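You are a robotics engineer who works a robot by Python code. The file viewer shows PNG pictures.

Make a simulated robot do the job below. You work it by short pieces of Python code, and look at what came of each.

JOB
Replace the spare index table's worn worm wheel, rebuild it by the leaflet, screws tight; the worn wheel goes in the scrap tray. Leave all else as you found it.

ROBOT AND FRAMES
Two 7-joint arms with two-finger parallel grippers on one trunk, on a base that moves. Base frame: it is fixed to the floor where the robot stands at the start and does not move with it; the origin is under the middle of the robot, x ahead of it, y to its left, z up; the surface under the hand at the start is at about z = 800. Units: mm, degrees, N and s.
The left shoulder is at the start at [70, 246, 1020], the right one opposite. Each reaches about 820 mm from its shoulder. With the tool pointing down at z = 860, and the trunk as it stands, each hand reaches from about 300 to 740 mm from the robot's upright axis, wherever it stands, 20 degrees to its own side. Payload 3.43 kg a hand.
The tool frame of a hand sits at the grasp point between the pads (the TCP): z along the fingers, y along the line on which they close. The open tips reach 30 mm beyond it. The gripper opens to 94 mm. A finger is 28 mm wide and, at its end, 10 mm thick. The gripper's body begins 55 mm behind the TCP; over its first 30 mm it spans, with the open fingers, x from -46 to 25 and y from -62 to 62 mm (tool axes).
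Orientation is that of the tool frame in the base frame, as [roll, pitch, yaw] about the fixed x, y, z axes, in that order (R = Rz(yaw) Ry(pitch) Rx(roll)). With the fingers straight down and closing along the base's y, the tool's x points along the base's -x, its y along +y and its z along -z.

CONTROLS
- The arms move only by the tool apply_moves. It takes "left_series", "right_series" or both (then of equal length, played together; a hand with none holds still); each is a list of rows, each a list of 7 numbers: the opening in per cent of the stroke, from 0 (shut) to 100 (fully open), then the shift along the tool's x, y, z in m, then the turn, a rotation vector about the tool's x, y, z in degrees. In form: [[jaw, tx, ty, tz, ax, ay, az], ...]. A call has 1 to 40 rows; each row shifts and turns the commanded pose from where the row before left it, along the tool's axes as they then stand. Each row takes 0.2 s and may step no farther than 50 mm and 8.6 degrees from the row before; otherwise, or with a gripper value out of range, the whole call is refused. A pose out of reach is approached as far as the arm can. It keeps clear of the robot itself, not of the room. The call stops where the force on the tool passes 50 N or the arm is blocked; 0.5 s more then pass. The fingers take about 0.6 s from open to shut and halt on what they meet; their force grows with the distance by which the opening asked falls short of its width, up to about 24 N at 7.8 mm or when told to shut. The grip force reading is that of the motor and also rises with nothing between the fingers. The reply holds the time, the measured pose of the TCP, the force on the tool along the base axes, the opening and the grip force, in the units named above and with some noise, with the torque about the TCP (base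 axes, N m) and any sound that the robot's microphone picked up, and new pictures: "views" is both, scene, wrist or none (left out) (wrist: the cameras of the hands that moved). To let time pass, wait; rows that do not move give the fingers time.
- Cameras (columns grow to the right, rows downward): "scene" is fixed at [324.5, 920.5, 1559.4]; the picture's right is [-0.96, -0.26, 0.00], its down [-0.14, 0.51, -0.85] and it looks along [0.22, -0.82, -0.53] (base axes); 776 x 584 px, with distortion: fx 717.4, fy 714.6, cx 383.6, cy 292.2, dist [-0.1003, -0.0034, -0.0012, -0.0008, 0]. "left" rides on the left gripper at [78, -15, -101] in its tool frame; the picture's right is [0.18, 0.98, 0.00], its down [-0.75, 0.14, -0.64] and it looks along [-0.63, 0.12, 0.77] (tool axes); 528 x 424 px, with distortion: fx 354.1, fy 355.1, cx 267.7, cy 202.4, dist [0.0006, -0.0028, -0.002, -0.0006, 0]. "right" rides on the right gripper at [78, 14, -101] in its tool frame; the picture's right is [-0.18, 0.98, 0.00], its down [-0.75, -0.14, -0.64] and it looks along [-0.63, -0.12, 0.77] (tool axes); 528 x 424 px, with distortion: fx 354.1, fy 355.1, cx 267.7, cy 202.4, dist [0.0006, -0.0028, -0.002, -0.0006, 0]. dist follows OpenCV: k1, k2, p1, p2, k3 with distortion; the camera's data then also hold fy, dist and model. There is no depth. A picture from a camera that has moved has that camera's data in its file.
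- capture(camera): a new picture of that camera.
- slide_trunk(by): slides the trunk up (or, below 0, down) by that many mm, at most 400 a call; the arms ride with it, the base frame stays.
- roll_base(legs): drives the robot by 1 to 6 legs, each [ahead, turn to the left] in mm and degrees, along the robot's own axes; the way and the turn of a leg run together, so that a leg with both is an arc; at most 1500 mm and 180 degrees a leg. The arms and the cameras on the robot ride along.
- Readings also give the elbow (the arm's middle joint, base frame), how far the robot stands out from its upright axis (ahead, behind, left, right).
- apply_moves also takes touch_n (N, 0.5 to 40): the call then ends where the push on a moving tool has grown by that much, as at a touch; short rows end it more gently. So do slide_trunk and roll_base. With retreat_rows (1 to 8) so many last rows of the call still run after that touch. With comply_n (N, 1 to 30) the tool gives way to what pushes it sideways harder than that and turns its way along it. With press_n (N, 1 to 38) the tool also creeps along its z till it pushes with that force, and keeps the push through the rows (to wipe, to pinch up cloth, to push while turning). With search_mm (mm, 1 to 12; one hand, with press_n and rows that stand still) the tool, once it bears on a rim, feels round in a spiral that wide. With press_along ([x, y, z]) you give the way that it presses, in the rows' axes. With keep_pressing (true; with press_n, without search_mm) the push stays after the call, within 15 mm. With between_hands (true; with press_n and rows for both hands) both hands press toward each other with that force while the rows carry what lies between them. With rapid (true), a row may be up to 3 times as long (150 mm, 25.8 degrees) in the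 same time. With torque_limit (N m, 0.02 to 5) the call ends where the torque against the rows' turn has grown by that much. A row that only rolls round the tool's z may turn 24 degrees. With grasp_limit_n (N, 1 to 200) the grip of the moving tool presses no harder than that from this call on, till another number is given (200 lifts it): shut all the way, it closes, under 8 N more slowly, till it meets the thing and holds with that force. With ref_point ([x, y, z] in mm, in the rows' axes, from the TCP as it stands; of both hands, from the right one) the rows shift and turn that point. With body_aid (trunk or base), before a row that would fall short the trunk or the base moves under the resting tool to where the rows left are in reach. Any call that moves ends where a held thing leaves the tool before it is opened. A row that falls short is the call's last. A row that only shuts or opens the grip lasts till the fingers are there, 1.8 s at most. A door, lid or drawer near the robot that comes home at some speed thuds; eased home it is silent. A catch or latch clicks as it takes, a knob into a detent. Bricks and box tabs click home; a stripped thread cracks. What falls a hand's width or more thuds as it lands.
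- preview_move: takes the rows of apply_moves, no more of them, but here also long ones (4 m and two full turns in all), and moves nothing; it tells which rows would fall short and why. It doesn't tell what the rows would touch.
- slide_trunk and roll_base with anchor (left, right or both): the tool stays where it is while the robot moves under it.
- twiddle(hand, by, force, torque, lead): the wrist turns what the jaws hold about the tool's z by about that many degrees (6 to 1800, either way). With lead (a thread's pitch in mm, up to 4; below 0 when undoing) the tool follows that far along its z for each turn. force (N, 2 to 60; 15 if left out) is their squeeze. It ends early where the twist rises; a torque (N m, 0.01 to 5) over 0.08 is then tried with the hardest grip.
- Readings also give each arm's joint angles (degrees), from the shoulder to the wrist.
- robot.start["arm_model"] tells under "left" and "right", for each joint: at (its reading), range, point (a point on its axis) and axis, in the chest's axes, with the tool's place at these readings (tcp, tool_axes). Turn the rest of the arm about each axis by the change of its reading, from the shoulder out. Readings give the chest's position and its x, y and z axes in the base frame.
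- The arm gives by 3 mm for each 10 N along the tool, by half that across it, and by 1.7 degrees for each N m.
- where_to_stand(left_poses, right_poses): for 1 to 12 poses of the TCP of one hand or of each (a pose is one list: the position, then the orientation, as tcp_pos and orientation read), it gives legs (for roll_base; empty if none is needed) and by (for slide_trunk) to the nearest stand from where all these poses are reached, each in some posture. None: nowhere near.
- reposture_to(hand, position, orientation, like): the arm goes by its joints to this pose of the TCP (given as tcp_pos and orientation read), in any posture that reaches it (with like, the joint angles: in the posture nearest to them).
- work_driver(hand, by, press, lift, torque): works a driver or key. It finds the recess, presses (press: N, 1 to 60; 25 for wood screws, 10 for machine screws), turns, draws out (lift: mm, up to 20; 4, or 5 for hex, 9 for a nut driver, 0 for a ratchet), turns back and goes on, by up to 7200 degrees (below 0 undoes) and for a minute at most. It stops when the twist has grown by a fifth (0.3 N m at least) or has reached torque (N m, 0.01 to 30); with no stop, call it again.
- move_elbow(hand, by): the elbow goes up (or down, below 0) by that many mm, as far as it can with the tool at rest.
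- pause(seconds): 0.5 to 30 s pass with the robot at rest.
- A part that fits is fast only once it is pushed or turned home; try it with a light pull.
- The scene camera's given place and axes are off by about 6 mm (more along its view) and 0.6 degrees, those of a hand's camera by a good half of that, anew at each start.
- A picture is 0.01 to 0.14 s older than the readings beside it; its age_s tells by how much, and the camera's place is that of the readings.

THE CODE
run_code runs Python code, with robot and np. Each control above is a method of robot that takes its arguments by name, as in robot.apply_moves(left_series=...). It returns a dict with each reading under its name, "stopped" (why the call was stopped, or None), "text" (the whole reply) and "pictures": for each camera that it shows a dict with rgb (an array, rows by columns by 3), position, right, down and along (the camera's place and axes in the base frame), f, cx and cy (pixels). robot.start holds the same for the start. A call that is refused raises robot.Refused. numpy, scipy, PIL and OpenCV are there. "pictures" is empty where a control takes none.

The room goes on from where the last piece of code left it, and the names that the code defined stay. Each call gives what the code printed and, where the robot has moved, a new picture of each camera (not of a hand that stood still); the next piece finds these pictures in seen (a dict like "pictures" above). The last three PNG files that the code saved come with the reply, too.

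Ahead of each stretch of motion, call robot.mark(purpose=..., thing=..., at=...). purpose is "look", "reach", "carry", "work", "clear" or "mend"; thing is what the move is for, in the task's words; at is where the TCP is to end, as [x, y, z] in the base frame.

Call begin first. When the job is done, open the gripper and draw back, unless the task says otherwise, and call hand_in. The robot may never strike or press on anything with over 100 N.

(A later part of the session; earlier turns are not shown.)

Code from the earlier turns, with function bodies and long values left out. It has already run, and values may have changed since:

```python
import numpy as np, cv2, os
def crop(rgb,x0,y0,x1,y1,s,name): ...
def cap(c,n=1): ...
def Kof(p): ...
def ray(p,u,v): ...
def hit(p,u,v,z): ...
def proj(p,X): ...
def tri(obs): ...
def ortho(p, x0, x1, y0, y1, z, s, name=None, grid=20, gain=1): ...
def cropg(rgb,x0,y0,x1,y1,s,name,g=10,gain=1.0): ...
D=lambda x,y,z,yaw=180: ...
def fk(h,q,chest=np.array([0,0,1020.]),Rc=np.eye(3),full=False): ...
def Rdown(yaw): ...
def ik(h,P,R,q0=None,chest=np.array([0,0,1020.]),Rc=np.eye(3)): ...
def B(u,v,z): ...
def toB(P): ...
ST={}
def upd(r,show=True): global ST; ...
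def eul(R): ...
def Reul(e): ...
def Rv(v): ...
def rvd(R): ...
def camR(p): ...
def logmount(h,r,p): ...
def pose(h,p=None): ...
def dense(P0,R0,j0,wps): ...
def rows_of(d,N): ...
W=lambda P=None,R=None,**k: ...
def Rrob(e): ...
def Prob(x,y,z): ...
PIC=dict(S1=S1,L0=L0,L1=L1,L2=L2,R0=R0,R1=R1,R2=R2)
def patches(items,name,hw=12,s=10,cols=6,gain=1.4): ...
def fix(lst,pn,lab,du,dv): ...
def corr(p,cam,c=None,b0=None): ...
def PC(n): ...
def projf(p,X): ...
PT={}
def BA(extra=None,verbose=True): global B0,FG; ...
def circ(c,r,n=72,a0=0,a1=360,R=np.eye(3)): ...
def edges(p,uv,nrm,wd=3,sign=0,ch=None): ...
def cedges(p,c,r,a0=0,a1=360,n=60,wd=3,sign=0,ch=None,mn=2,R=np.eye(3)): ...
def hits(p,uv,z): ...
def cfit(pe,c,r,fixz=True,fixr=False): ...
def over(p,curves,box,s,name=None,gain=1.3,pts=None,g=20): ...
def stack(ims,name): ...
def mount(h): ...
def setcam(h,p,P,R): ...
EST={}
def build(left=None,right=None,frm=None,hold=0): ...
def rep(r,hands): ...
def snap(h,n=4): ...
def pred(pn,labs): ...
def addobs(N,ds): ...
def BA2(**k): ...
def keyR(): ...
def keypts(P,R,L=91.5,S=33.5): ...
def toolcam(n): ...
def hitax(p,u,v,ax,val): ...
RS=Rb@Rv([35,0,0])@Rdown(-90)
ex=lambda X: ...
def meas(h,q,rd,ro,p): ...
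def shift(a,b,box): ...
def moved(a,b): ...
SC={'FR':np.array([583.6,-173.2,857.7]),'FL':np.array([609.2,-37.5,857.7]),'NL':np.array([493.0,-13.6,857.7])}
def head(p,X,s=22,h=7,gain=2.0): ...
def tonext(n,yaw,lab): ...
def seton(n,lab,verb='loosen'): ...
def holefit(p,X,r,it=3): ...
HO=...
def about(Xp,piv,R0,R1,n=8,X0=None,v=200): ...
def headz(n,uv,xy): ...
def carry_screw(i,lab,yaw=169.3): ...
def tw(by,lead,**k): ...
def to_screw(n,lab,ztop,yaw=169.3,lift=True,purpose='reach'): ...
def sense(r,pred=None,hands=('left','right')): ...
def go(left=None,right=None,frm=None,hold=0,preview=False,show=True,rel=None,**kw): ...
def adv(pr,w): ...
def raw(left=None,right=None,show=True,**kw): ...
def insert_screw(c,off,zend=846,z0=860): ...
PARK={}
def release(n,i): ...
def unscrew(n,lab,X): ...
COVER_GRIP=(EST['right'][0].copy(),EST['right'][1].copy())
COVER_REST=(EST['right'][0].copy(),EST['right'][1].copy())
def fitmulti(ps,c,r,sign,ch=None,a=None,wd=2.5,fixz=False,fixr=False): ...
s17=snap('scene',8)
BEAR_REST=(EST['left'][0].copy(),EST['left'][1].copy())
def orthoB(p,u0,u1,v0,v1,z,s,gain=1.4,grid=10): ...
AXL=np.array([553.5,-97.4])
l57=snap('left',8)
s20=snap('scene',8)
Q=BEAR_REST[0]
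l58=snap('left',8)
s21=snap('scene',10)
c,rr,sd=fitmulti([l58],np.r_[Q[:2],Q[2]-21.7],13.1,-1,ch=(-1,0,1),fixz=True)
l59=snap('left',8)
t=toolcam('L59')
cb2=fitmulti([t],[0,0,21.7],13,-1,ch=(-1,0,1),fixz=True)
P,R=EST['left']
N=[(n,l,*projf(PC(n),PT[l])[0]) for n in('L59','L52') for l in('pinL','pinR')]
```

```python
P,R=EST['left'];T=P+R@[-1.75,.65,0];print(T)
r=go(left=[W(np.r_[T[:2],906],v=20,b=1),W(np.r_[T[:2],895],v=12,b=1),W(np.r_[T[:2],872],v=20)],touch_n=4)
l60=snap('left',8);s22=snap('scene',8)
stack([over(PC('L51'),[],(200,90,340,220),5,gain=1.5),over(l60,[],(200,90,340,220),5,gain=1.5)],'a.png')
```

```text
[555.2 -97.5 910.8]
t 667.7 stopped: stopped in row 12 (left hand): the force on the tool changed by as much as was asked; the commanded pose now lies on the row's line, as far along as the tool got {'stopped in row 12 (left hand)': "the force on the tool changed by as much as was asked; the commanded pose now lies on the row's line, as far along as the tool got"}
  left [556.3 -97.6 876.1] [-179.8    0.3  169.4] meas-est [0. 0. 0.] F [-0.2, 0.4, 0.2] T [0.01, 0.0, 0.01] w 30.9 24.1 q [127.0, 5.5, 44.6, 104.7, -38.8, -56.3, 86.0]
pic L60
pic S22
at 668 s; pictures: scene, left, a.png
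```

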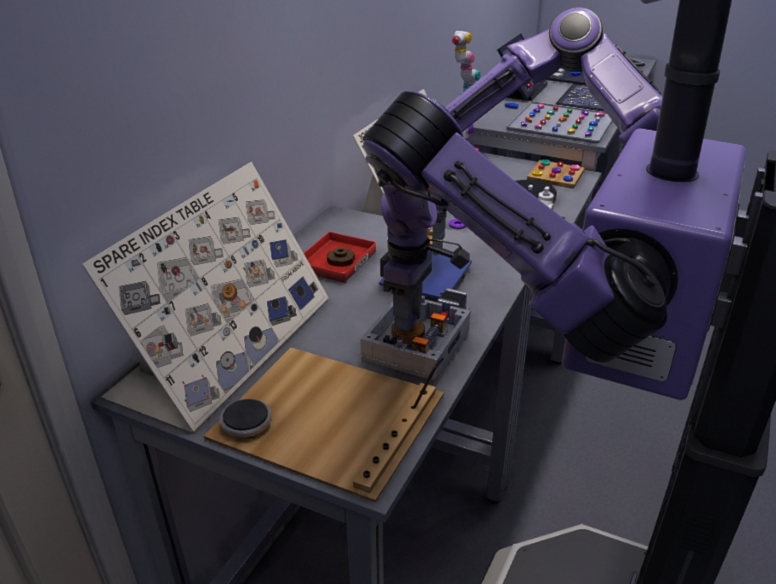

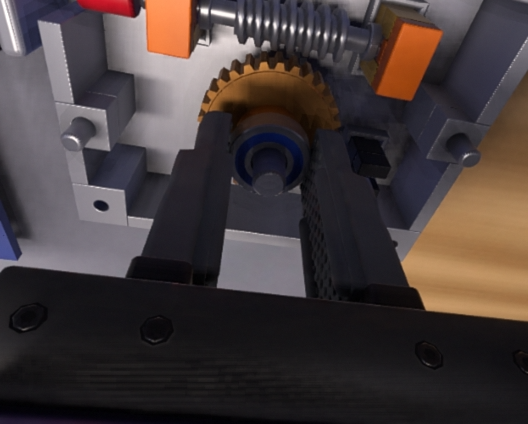

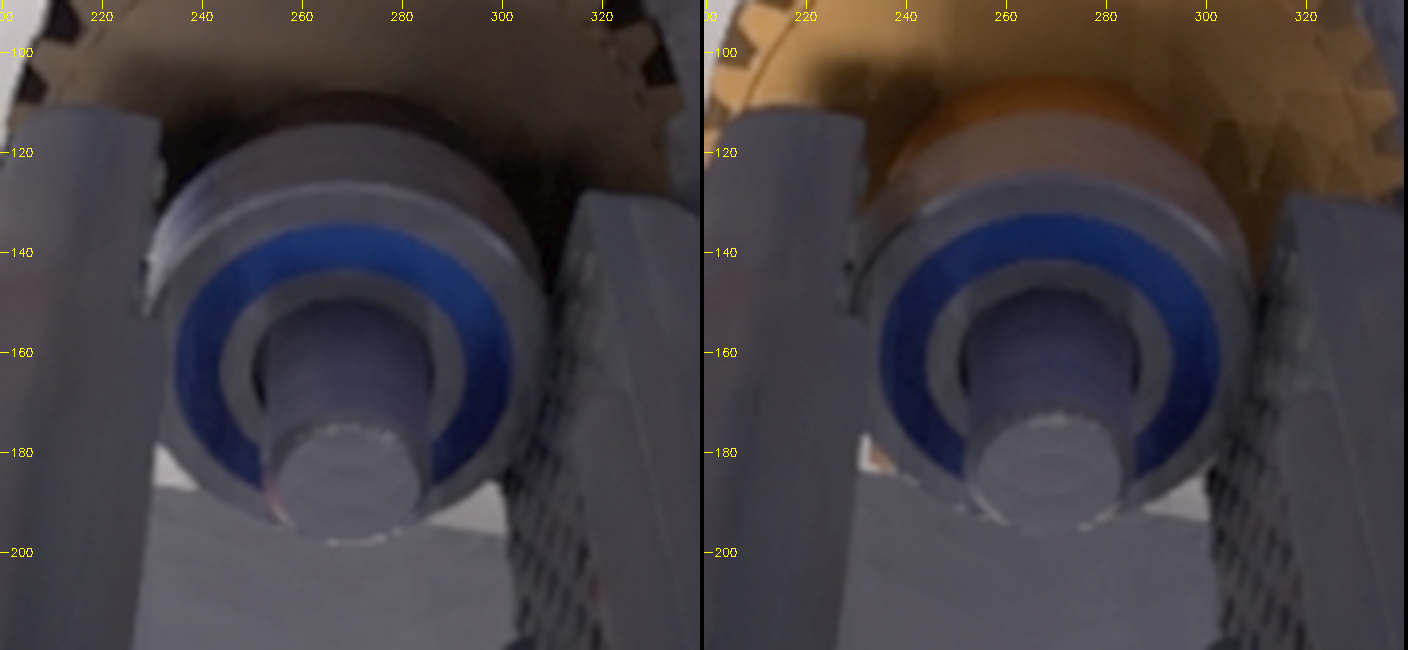

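```python
def tmatch(a,b,uv,hw=10,sr=12):
    u,v=int(round(uv[0])),int(round(uv[1]));A=a['f32'].mean(2);Bm=b['f32'].mean(2)
    T=A[v-hw:v+hw+1,u-hw:u+hw+1];S=cv2.copyMakeBorder(Bm,40,40,40,40,cv2.BORDER_REPLICATE)[v-hw-sr+40:v+hw+sr+41,u-hw-sr+40:u+hw+sr+41]
    m=cv2.matchTemplate(cv2.resize(S,None,fx=5,fy=5,interpolation=cv2.INTER_CUBIC),cv2.resize(T,None,fx=5,fy=5,interpolation=cv2.INTER_CUBIC),cv2.TM_CCOEFF_NORMED);_,mx,_,loc=cv2.minMaxLoc(m)
    return np.array(loc)/5-sr,round(mx,2)
l51=PC('L51')
for nm,uv,z in(('pinR',projf(l51,PT['pinR'])[0],857.5),('pinL',projf(l51,PT['pinL'])[0],857.5),('FRhole',projf(l51,np.r_[SC['FR'][:2],847.5])[0],847.5),('shaft',(269,186),870.3)):
    d,m=tmatch(l51,l60,uv,hw=16);print(nm,uv,d,m,hit(l60,*(np.array(uv)+d),z)-hit(l51,*uv,z))
```

```text
pinR [ 73.3 147.5] [-2.  -6.2] 0.99 [0.  0.5 0. ]
pinL [462.3 160.9] [ 2.4 -4.2] 0.86 [-0.1 -1.   0. ]
FRhole [103.5 208.7] [-1.8 -4.2] 0.99 [-0.   0.2  0. ]
shaft (269, 186) [-0.2 -2.2] 0.9 [ 1.1 -0.3  0. ]
at 668 s; pictures: none, as the robot has not moved
```

```python
P,R=EST['left']
r=go(left=[W(P+[-1.5,.4,0],v=10)],views='none')
P,R=EST['left'];R=Rdown(169.3);Q=PARK['NR'][1];C=COVER_REST[0]
robot.mark(purpose='reach',thing='cover on its rest (right hand); the left hand lets go of the bearing',at=list(C))
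r=go(left=[W(P,jaw=46,b=.5,v=40),W(P+[0,0,55],b=20,v=140),W(B(520,200,945),R,jaw=25,b=40),W(np.r_[Q[:2],925],jaw=20,b=30),W(np.r_[Q[:2],866],v=120)],right=[W(np.r_[C[:2],868],Rdown(259.3),v=80)],views='none')
r32=snap('right',8);l61=snap('left',8);P,R=EST['right']
c,rr,sd=fitmulti([r32],np.r_[C[:2],C[2]-21.3],25.8,-1,ch=(1,0,0),fixz=True,wd=4);print(c,rr,sd,R.T@(c-P),C)
t=toolcam('R24');print('in hand at first grip',fitmulti([t],[0,0,21],25.8,-1,ch=(1,0,0),fixz=True),fitmulti([toolcam('R26')],[0,0,21],25.8,-1,ch=(1,0,0),fixz=True))
over(r32,[circ(c,rr,40)],(180,50,360,220),5,'a.png');
```

```text
t 668.3 stopped: None {}
  left [554.6 -97.1 876. ] [-179.9    0.3  169.4] meas-est [-0.2  0.1 -0. ] F [1.5, -0.2, 0.0] T [-0.01, -0.05, -0.02] w 30.9 23.8 q [127.2, 5.4, 44.6, 105.2, -39.1, -56.0, 86.3]
t 672.0 stopped: None {}
  left [513.1 157.2 865.6] [179.9   0.  169.4] meas-est [-0.2  0.  -0.1] F [-0.6, -0.2, 0.0] T [-0.01, 0.03, 0.0] w 18.5 0.1 q [151.4, 52.4, 11.2, 140.1, -67.5, -60.0, 78.8]
  right [ 585.9 -326.8  868.1] [-179.9    0.  -100.8] meas-est [0.1 0.  0.1] F [0.3, 0.4, 0.3] T [0.04, 0.01, 0.0] w 64.2 0.1 q [127.0, 28.9, 31.5, 101.3, -42.0, -60.1, -31.0]
pic R32
pic L61
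[ 584.3 -327.2  830.2] 25.622642409751524 0.18211465734633064 [ 0.7  1.5 37.9] [ 585.8 -326.8  851.5]
in hand at first grip (array([ 0.3,  0.1, 21. ]), np.float64(25.748840418148102), np.float64(0.33023440071561705)) (array([ 0.4,  0.1, 21. ]), np.float64(25.879641122521555), np.float64(0.4657043123298793))
at 672 s; pictures: scene, right, left, a.png
```

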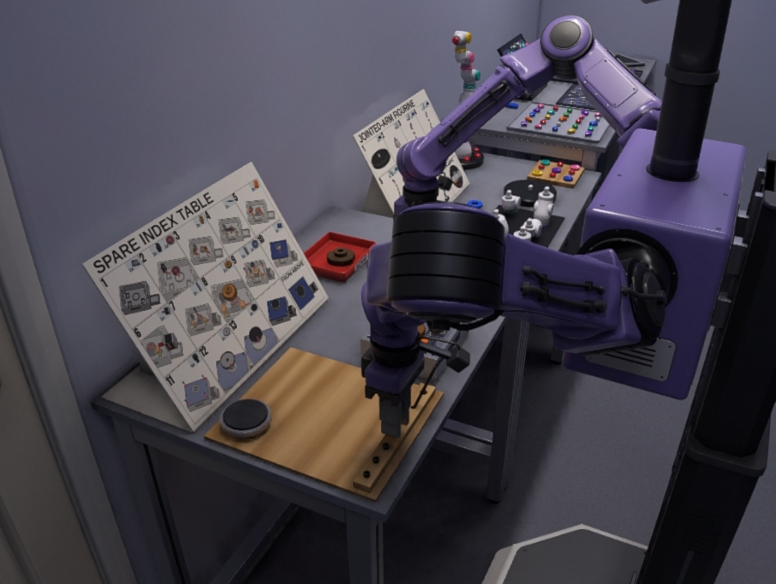

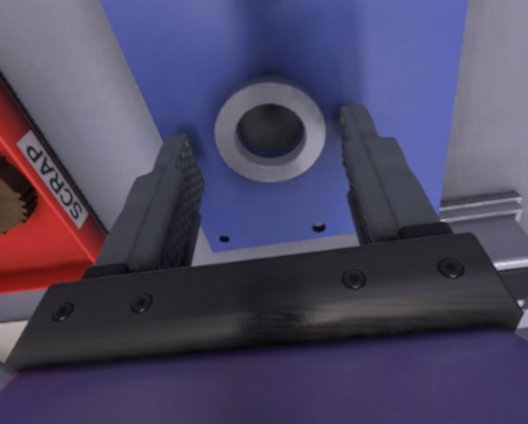

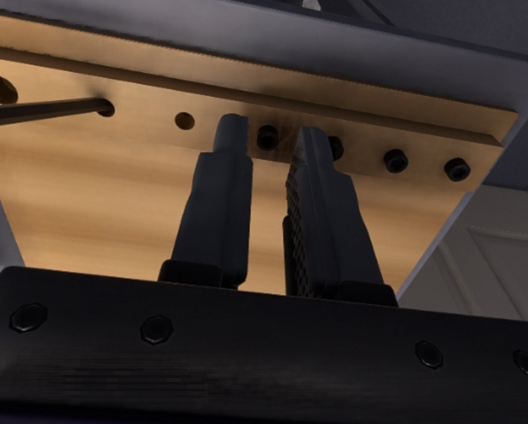

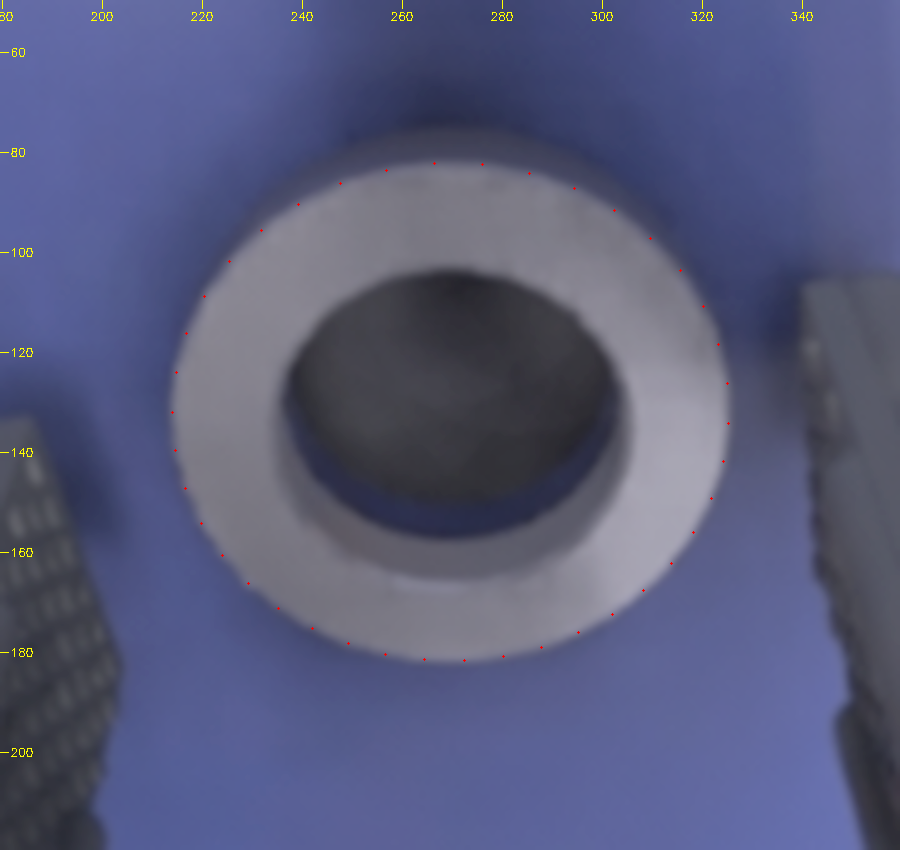

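```python
P,R=EST['right'];T=P+R@[.3,1.4,0]
r=go(right=[W(np.r_[T[:2],851.2],Rdown(259.3),v=45)],views='none')
r=raw(right=[[56,0,0,0,0,0,0],[0,0,0,0,0,0,0],[0,0,0,0,0,0,0]],views='none')
P,R=EST['right'];CG=COVER_GRIP[0]
robot.mark(purpose='carry',thing='cover onto the housing',at=list(CG))
r=go(right=[W(P+[0,0,80],b=35,v=150),W(np.r_[CG[:2],930],COVER_GRIP[1],b=10,v=170),W(np.r_[CG[:2],916.4],v=60)],views='none')
r33=snap('right',10);r25=PC('R25')
for nm,uv in(('hole far',(217,260)),('pin hole far',(319,247)),('pin hole near',(104,3)),('boss L',(210,150)),('boss top',(267,100)),('boss far',(267,203)),('edge R',(470,120)),('edge L',(130,120)),('shaft',(266,132))): print(nm,tmatch(r25,r33,uv if uv[1]>12 else (uv[0],9),hw=8,sr=8))
stack([over(r25,[],(60,0,500,280),1.8),over(r33,[],(60,0,500,280),1.8)],'a.png')
```

```text
t 673.0 stopped: None {}
  right [ 585.  -327.5  851.3] [-179.9    0.  -100.6] meas-est [ 0.5 -0.6  0.1] F [0.4, 0.1, -0.5] T [0.0, 0.0, 0.01] w 64.2 0.2 q [125.0, 28.3, 30.9, 100.8, -43.8, -57.8, -31.6]
t 674.2 stopped: None {}
  right [ 585.  -327.   851.2] [-179.9    0.  -100.6] meas-est [ 0.1  0.6 -0.2] F [-0.5, -0.9, 0.6] T [-0.01, 0.0, -0.03] w 51.8 23.8 q [125.0, 28.2, 30.9, 100.9, -43.8, -57.7, -31.5]
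t 677.1 stopped: None {}
  right [554.5 -96.2 915.3] [-179.9    0.1 -101. ] meas-est [ 0.2  0.  -0.1] F [-0.6, 0.3, -4.1] T [0.01, -0.03, 0.03] w 51.8 24.4 q [132.0, 0.6, 46.9, 100.9, -28.1, -60.3, -8.3]
pic R33
hole far (array([ 0.2, -0.6]), 0.98)
pin hole far (array([-0.2, -0.6]), 0.99)
pin hole near (array([ 1.4, -0.8]), 1.0)
boss L (array([ 0.2, -0.4]), 1.0)
boss top (array([ 0.8, -1. ]), 0.99)
boss far (array([ 0., -1.]), 1.0)
edge R (array([ 4.4, -7.6]), 0.99)
edge L (array([ 0.2, -2. ]), 1.0)
shaft (array([5.6, 0.6]), 0.87)
at 677 s; pictures: scene, right, a.png
```

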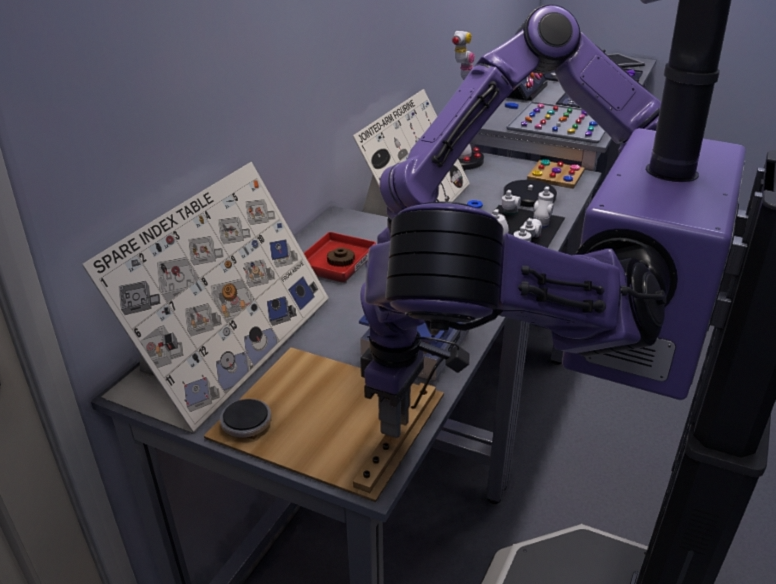

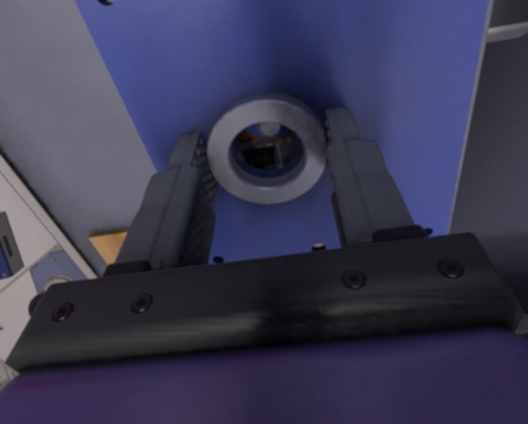

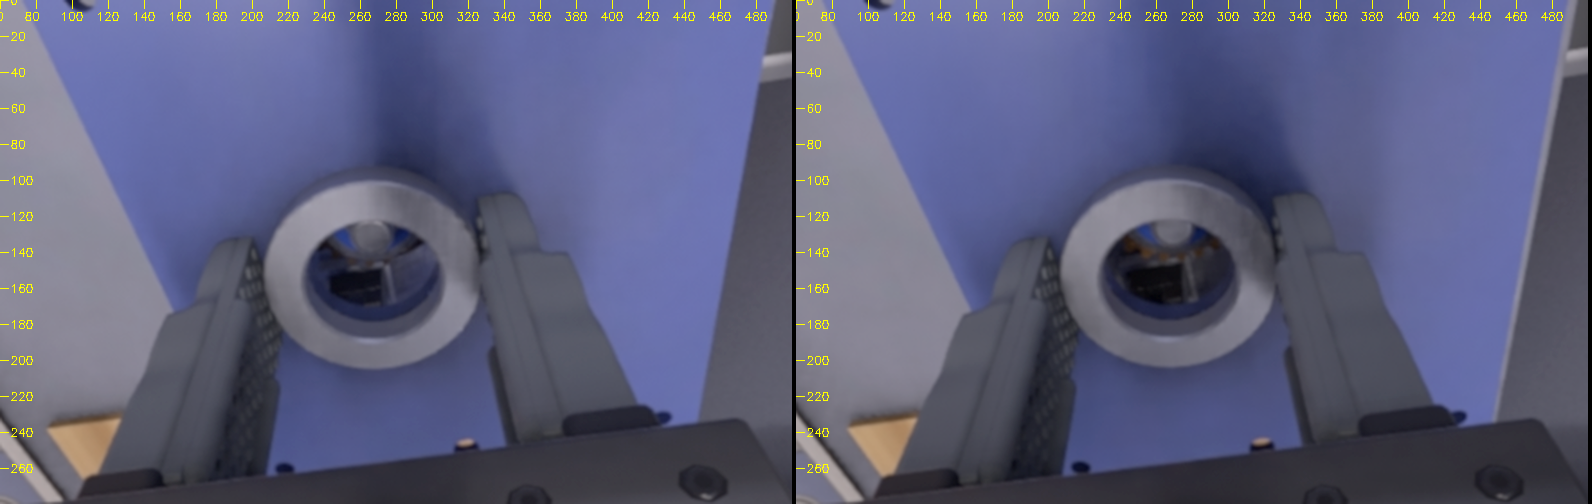

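```python
def linefit(p,A,Bp,z,ch=(-1,0,1),n=25,wd=5):
    uv=np.linspace(A,Bp,n);d=np.array(Bp,float)-A;d/=np.linalg.norm(d);nr=np.tile([-d[1],d[0]],(n,1));e,s=edges(p,uv,nr,wd,0,ch);X=np.array([toB(x) for x in hits(p,e[s>1.5],z)])
    k=np.polyfit(X[:,1]-7,X[:,0],1);return round(k[1],2),round(np.degrees(np.arctan(k[0])),2),round(np.std(np.polyval(k,X[:,1]-7)-X[:,0]),2)
for n in('R24','R25','R33'):
    p=PC(n);P,R=PIC[n]['tool'];z=P[2]-31.5
    c=fitmulti([p],np.r_[P[:2],P[2]-21],25.8,-1,ch=(1,0,0),fixz=True)[0]
    print(n,toB(P),np.round(eul(R),2).tolist(),'boss',np.round(toB(c),2).tolist(),'far edge',linefit(p,(80,10),(152,165),z),'near edge',linefit(p,(485,55),(451,215),z))
p=PC('R22');print('R22',linefit(p,(130,10),(168,115),852.8),linefit(p,(442,10),(430,140),852.8))
r33=PC('R33')
for nm,uv,z in(('board',(90,238),805.6),('leaflet',(62,255),830),('shaft',(266,137),870.3),('sensor',(270,153),838)):
    d,m=tmatch(r25,r33,uv,hw=7,sr=8);print(nm,d,m,np.round(toB(hit(r33,*(np.array(uv)+d),z)-hit(r25,*uv,z)),2).tolist())
stack([over(r25,[],(225,115,310,190),8,gain=1.8,g=10),over(r33,[],(225,115,310,190),8,gain=1.8,g=10)],'a.png')
```

```text
R24 [561.8   6.9 884.3] [179.93, 0.15, -100.94] boss [561.71, 6.62, 863.26] far edge (np.float64(616.45), np.float64(-0.53), np.float64(0.03)) near edge (np.float64(474.74), np.float64(-0.16), np.float64(0.1))
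R25 [561.6   6.8 916.4] [179.98, 0.2, -100.75] boss [561.46, 6.56, 895.35] far edge (np.float64(616.24), np.float64(-0.64), np.float64(0.03)) near edge (np.float64(474.47), np.float64(-0.43), np.float64(0.09))
R33 [562.7   8.5 915.3] [-179.9, 0.11, -101.05] boss [562.54, 7.72, 894.28] far edge (np.float64(617.07), np.float64(-0.23), np.float64(0.02)) near edge (np.float64(476.02), np.float64(0.19), np.float64(0.13))
R22 (np.float64(616.6), np.float64(0.14), np.float64(0.03)) (np.float64(475.31), np.float64(0.21), np.float64(0.04))
board [ 2.4 -0.4] 1.0 [-1.13, -0.2, 0.0]
leaflet [ 2.4 -0.2] 1.0 [-1.07, -0.04, 0.0]
shaft [ 5.2 -3.4] 0.94 [-1.66, -0.3, 0.0]
sensor [ 2.2 -2.6] 0.91 [-0.27, -0.66, 0.0]
at 677 s; pictures: a.png
```

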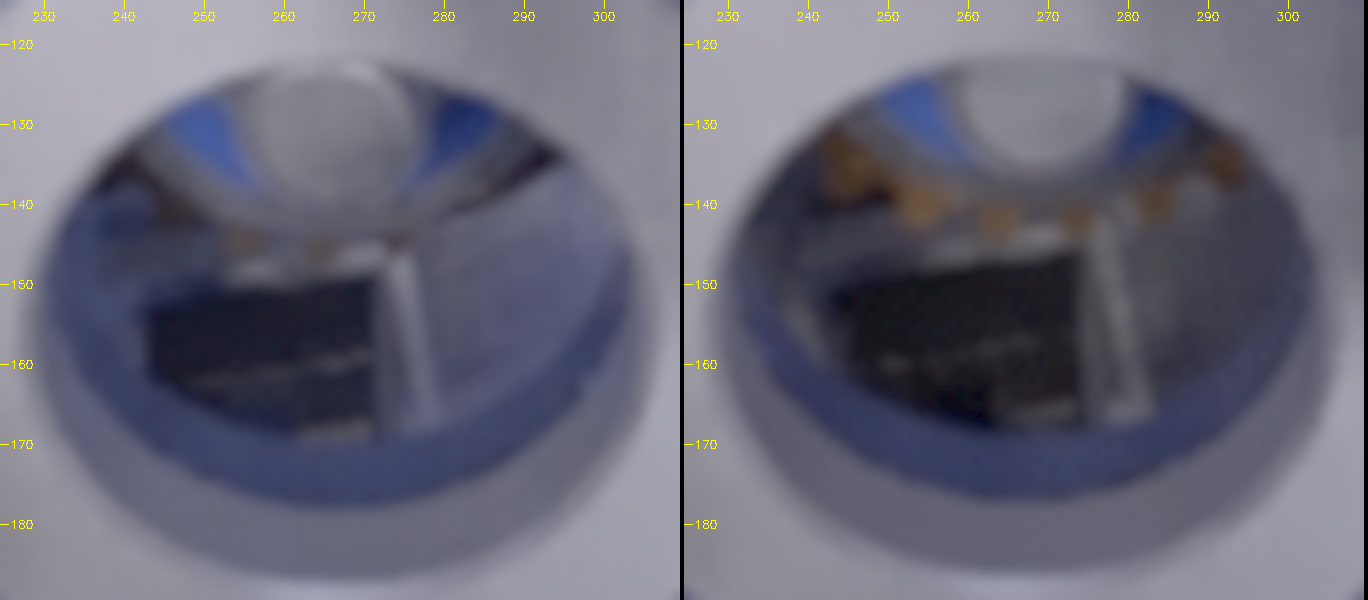

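```python
P,R=EST['right'];T=P+B(-1.2,-1.4,0)
r=go(right=[W(np.r_[T[:2],908],v=25,b=1),W(np.r_[T[:2],898],v=25)],views='none')
r34=snap('right',8);P,R=EST['right'];print(toB(P),toB(T))
r=go(right=[W(np.r_[T[:2],880],v=9)],touch_n=6)
r35=snap('right',8)
stack([over(PC('R24'),[],(200,90,350,270),3.6),over(r34,[],(200,90,350,270),3.6),over(r35,[],(200,90,350,270),3.6)],'a.png')
```

```text
t 678.5 stopped: None {}
  right [552.5 -97.7 898.3] [-179.9    0.1 -101.1] meas-est [-0.4 -0.3  0.2] F [-1.5, -0.3, -3.6] T [0.02, -0.05, 0.04] w 51.8 24.5 q [130.8, -0.2, 45.6, 101.5, -30.0, -57.5, -8.4]
pic R34
[561.    6.6 898.3] [561.5   7.1 915.3]
t 681.2 stopped: stopped in row 11 (right hand): the force on the tool changed by as much as was asked; the commanded pose now lies on the row's line, as far along as the tool got {'stopped in row 11 (right hand)': "the force on the tool changed by as much as was asked; the commanded pose now lies on the row's line, as far along as the tool got"}
  right [552.9 -97.6 884.6] [-179.9    0.1 -101. ] meas-est [0. 0. 0.] F [0.5, 0.3, -2.4] T [-0.04, -0.07, 0.01] w 51.8 24.3 q [129.4, -1.4, 44.6, 101.0, -31.2, -55.7, -8.6]
pic R35
at 681 s; pictures: scene, right, a.png
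```

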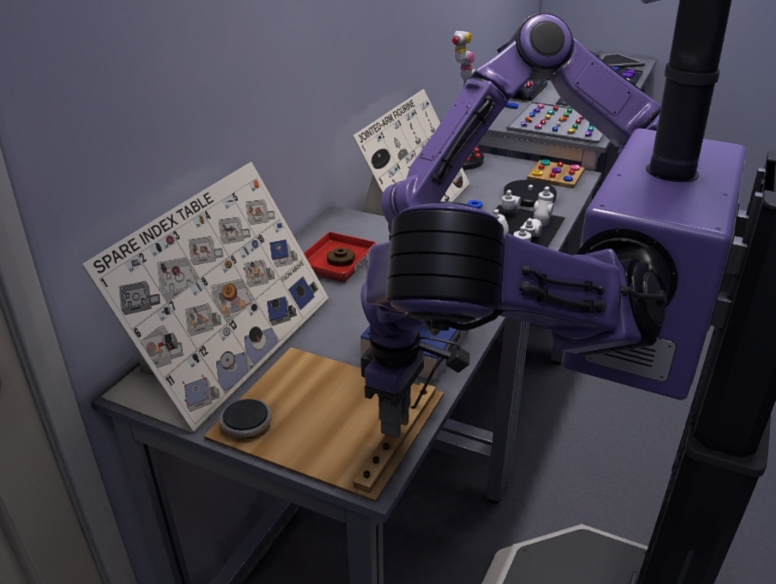

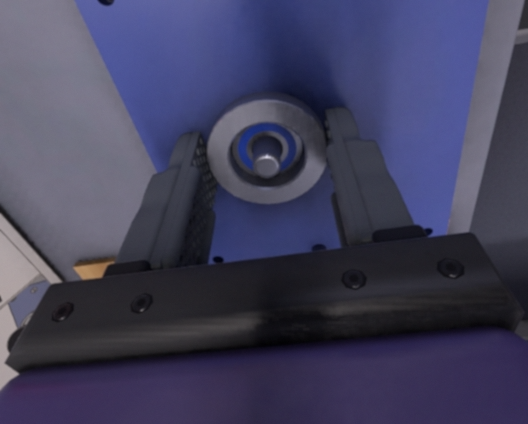

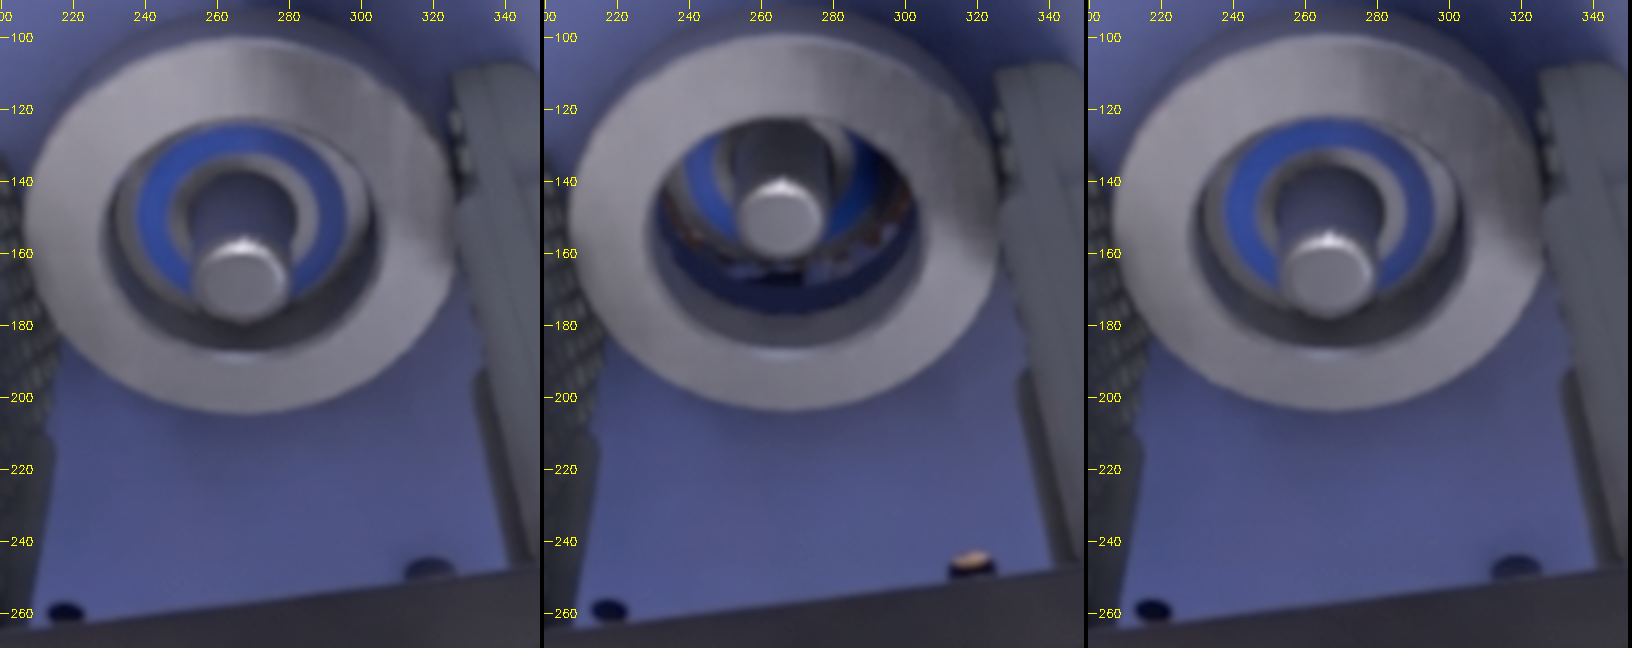

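```python
P,R=EST['right']
robot.mark(purpose='clear',thing='cover',at=list(B(560,-255,930)))
r=go(right=[W(P,jaw=70,b=.5,v=40),W(P+[0,0,45],b=25,v=140),W(B(560,-255,930),RS,jaw=80)],views='none')
l62=snap('left',10);r36=snap('right',8);P,R=EST['left']
X=np.r_[HO[3][:2],824.2];print(projf(l62,X))
stack([over(l62,[circ(X,4.7,20)],(240,105,300,165),12,None,gain=2,g=10),over(r36,[],(215,150,375,230),5.5,gain=1.5)],'a.png')
```

```text
t 684.6 stopped: None {}
  right [ 501.  -353.6  929.7] [-180.    35.2 -101.1] meas-est [0. 0. 0.] F [0.1, -0.8, 1.3] T [-0.01, 0.01, 0.0] w 74.7 0.1 q [141.3, 72.5, 27.7, 116.9, -30.3, -66.3, -52.5]
pic L62
pic R36
[[265.2 139.8]]
at 685 s; pictures: scene, right, a.png
```

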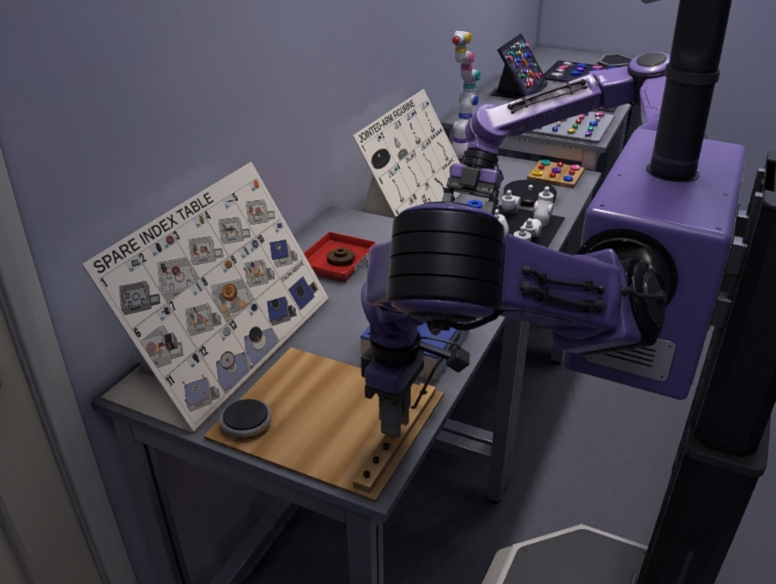

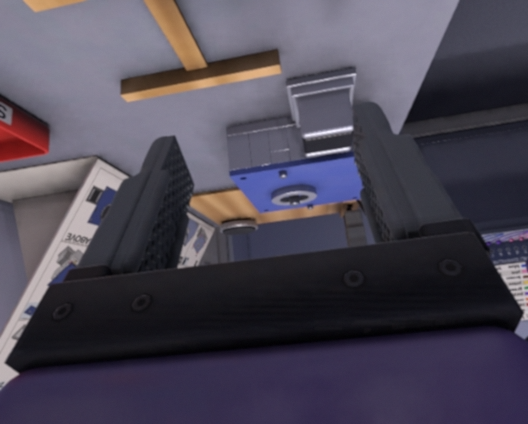

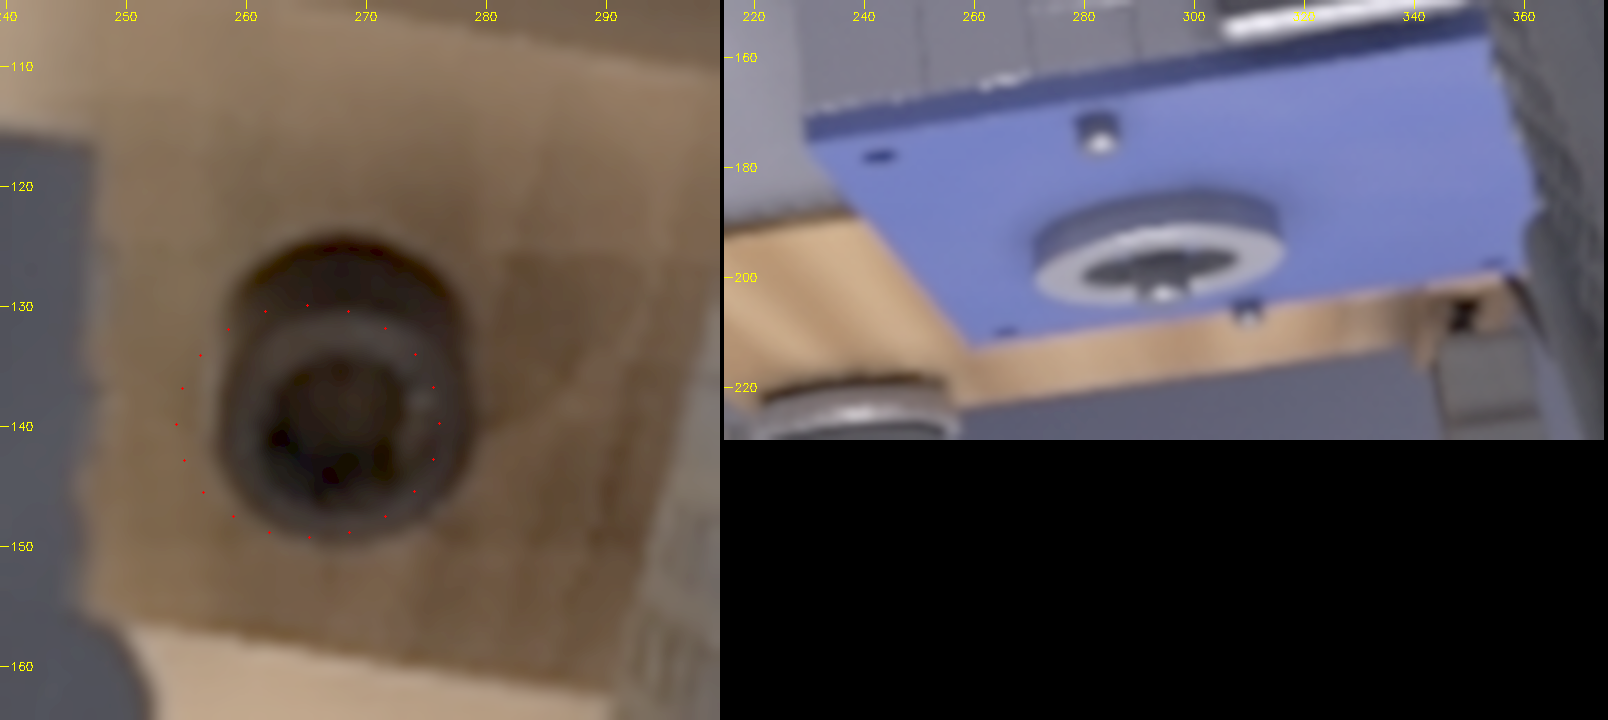

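```python
def pick_carry(X,n,lab,yaw=169.3):
    R=Rdown(169.3)
    robot.mark(purpose='reach',thing='screw in the strip',at=[X[0],X[1],850])
    go(left=[W(np.r_[X[:2],858],R,v=45,b=3),W(np.r_[X[:2],850.3],v=35)],views='none')
    raw(left=[[0,0,0,0,0,0,0]]*2,views='none',grasp_limit_n=200)
    P,R=EST['left'];Y=SC[n];R2_=Rdown(yaw)
    robot.mark(purpose='carry',thing='screw to the %s hole of the cover'%lab,at=[Y[0],Y[1],887])
    ws=[W(P+[0,0,16],b=8,v=60),W(np.r_[P[:2],935],b=35)]+([W(B(510,185,952),b=40)] if n[0]=='N' else [])+[W(np.r_[Y[:2],945],R2_,b=25),W(np.r_[Y[:2],904],v=110)]
    r=go(left=ws,views='none');l=snap('left',8);P,R=EST['left'];H=np.r_[Y[:2],852.8]
    over(l,[circ(H,3.3,20),circ(P+R@[0,0,24.5],4.7,24),circ(P+R@[0,0,39.5],2.8,16)],(240,100,300,175),12,'a.png',gain=2.1,g=10);print('px',projf(l,H));return l
X=hit(l62,268.2,140.1,824.2);print(X)
l63=pick_carry(X,'NR','near right')
```

```text
[515.  157.3 824.2]
t 685.5 stopped: None {}
  left [514.9 157.2 850.2] [180.    0.  169.4] meas-est [-0.1 -0.1 -0.1] F [0.7, 0.4, 0.0] T [0.03, 0.0, 0.05] w 18.5 0.0 q [147.4, 51.4, 11.8, 138.9, -70.9, -57.5, 79.7]
t 686.3 stopped: None {}
  left [514.9 157.2 850.2] [179.9   0.  169.4] meas-est [ 0.  -0.  -0.1] F [-1.0, -1.8, -0.4] T [0.0, 0.04, 0.0] w 8.7 24.2 q [147.4, 51.4, 11.8, 138.9, -71.0, -57.5, 79.7]
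t 689.6 stopped: None {}
  left [ 467.2 -150.8  902.1] [179.9   0.1 169.5] meas-est [ 0.  -0.1 -0. ] F [0.6, 0.1, -0.7] T [-0.07, 0.01, 0.02] w 8.7 23.7 q [134.3, -5.1, 52.7, 108.4, -31.7, -55.3, 96.2]
pic L63
px [[268.9 126.9]]
at 690 s; pictures: scene, left, a.png
```

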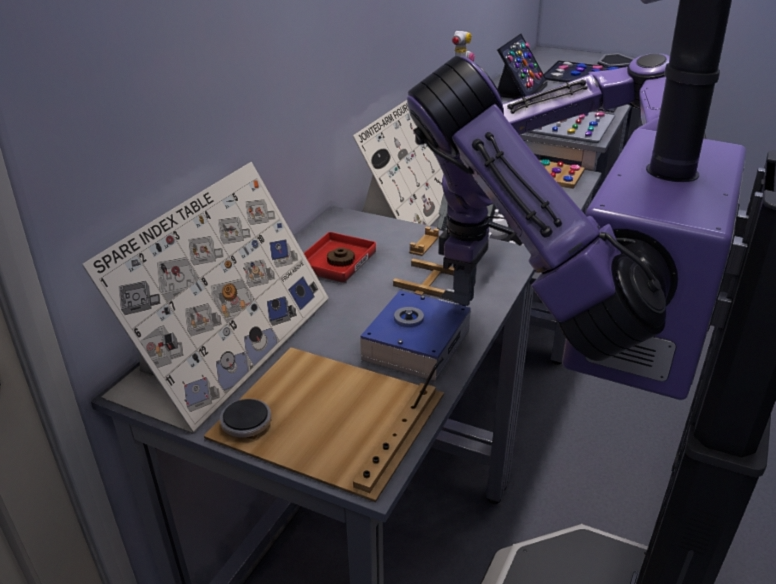

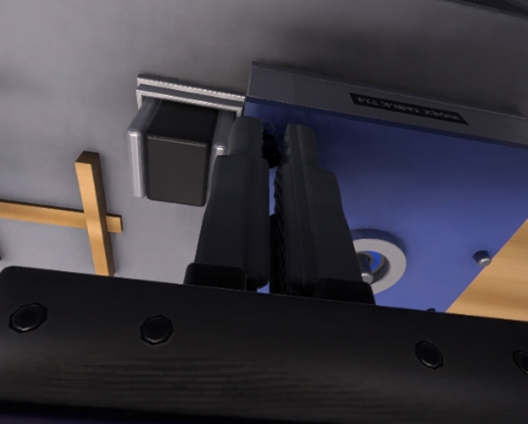

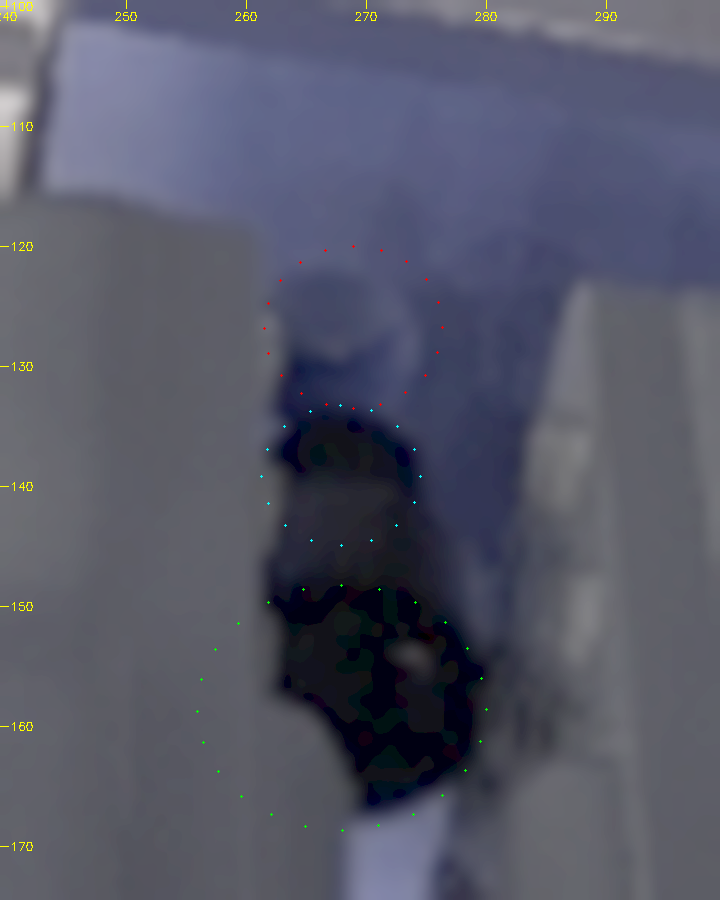

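```python
X=hit(l63,267.3,128.4,852.8);print(X)
z=insert_screw(X,(-.3,0),zend=883,z0=897)
def run_in(n,lab):
    P=EST['left'][0];SC[n]=np.r_[P[:2],857.7]
    robot.mark(purpose='work',thing='%s screw: run it in'%lab,at=[P[0],P[1],P[2]-4]);tot=0
    for k in range(3):
        r=tw(1800,1.0,force=15);tot+=r['fingers rolled']
        if r['stopped'] or tot>1900: break
    print('total',tot);return r
if z<890.5: r=run_in('NR','near right')
l64=snap('left',8);r37=snap('right',8)
over(l64,[],(230,110,310,190),9,'a.png',gain=2,g=10);
```

```text
[ 467.5 -150.9  852.8]
t 691.5 stopped: stopped in row 7 (left hand): the force on the tool changed by as much as was asked; the commanded pose now lies on the row's line, as far along as the tool got {'stopped in row 7 (left hand)': "the force on the tool changed by as much as was asked; the commanded pose now lies on the row's line, as far along as the tool got"}
  left [ 466.8 -150.9  887.7] [179.8   0.  169.4] meas-est [0. 0. 0.] F [0.4, 0.2, 1.5] T [0.02, 0.01, 0.02] w 8.7 24.1 q [132.4, -6.1, 51.8, 108.1, -34.0, -53.7, 96.8]
t 754.2 stopped: None {'fingers rolled': 1190.0, 'strokes': 7}
  left [ 467.6 -150.5  886.4] [ 179.9    0.7 -125.6] meas-est [0. 0. 0.] F [0.3, 0.2, 0.8] T [-0.05, 0.01, 0.0] w 15.5 0.0 q [99.5, 10.3, 76.0, 107.9, -57.9, -90.8, -170.8]
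t 811.7 stopped: it turns too hard, or the strokes slip, at about 0.12 N m {'fingers rolled': 605.0, 'strokes': 6}
  left [ 466.4 -150.2  886. ] [-179.6    0.3  -48.6] meas-est [0. 0. 0.] F [-0.8, -0.6, -0.6] T [0.02, -0.01, 0.01] w 16.2 0.1 q [114.9, 4.4, 63.6, 107.9, -50.9, -72.3, -103.8]
total 1795.0
pic L64
pic R37
at 812 s; pictures: scene, left, a.png
```

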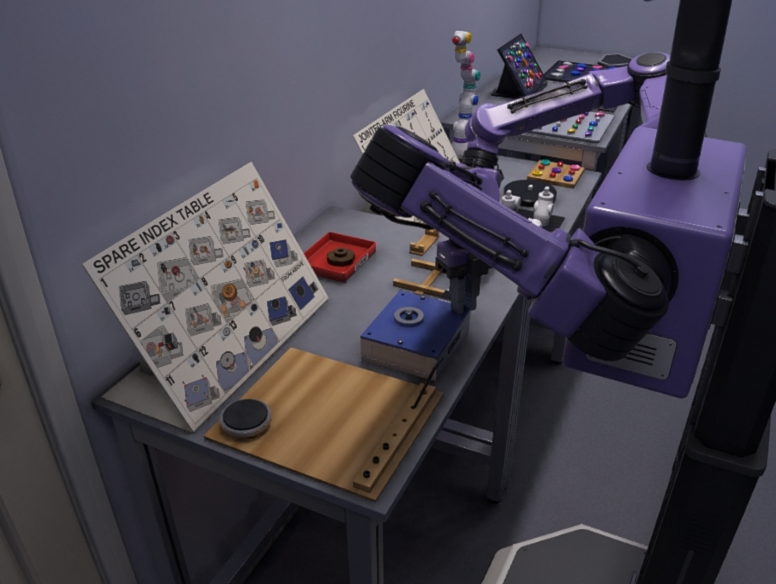

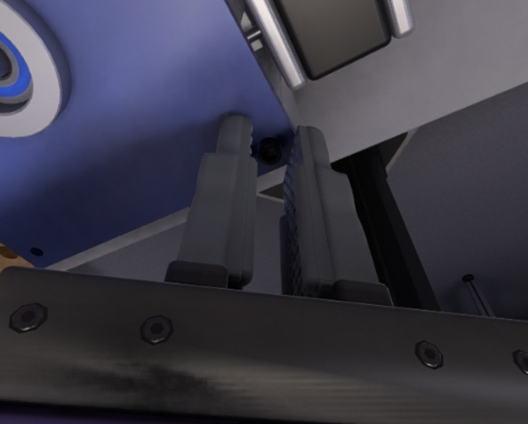

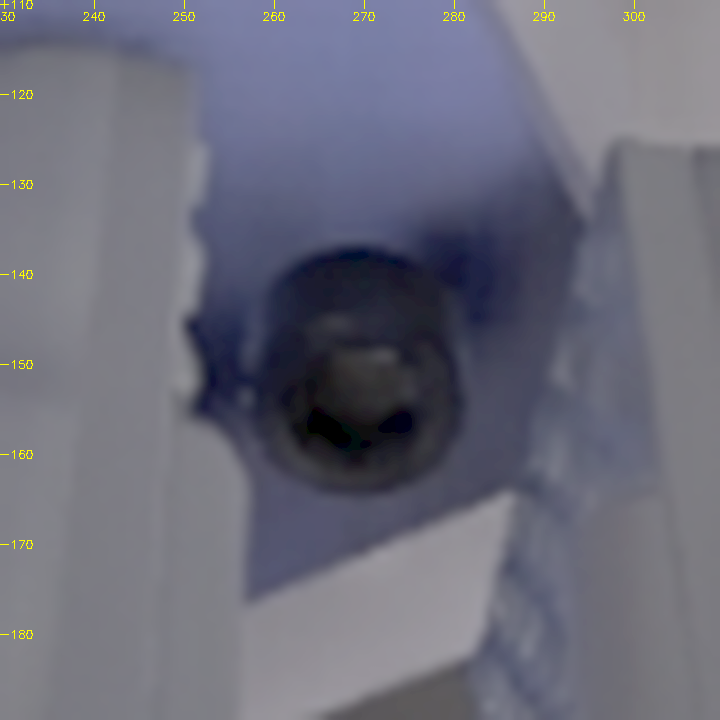

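```python
def dyaw(target,q7want):
    y=eul(EST['left'][1])[2];d=(target-y+180)%360-180;q=ST['left_joint angles'][6]
    return min((d-360,d,d+360),key=lambda x:abs(q+x-q7want)),y
def travel(pts,target,q7want,first,last):
    d,y=dyaw(target,q7want);pts=[np.array(p,float) for p in pts];mid=[]
    for a,b in zip(pts[:-1],pts[1:]): mid+=[a,(a+b)/2]
    mid.append(pts[-1]);s=np.r_[0,np.cumsum([np.linalg.norm(b-a) for a,b in zip(mid[:-1],mid[1:])])];s/=s[-1]
    return first+[W(p,Rdown(y+d*t),b=35) for p,t in zip(mid[1:],s[1:])]+last
def to_strip(i):
    P,R=EST['left'];X=HO[i]
    robot.mark(purpose='reach',thing='screw in the strip',at=[X[0],X[1],850])
    ws=travel([P+[0,0,22],np.r_[P[:2],945],B(510,190,950),np.r_[X[:2],925]],169.3,78,[W(P+[0,0,22],jaw=20,b=10,v=120)],[W(np.r_[X[:2],867],v=120)])
    r=go(left=ws,views='none');l=snap('left',10);Y=np.r_[X[:2],824.2]
    over(l,[circ(Y,4.7,20)],(240,105,300,165),12,'a.png',gain=2,g=10);print('px',projf(l,Y),r['left_elbow']);return l
l65=to_strip(4)
r38=snap('right',8);s23=snap('scene',8)
stack([over(PC('S1'),[],(450,295,475,320),16,gain=1.8,g=10),over(s23,[],(450,295,475,320),16,gain=1.8,g=10),over(PC('R12'),[],(325,150,375,185),10,gain=1.8,g=10),over(r38,[],(325,150,375,185),10,gain=1.8,g=10)],'b.png')
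```

```text
t 818.9 stopped: None {}
  left [522.1 184.7 868.5] [-179.9   -0.2  169. ] meas-est [0. 0. 0.] F [-0.1, 0.4, -0.2] T [-0.01, -0.02, 0.02] w 19.1 0.1 q [156.4, 9.9, -6.2, 138.8, -16.3, -20.7, 17.2]
pic L65
px [[269.7 130.7]] [401.6, 226.7, 1368.5]
pic R38
pic S23
at 819 s; pictures: scene, left, a.png, b.png
```

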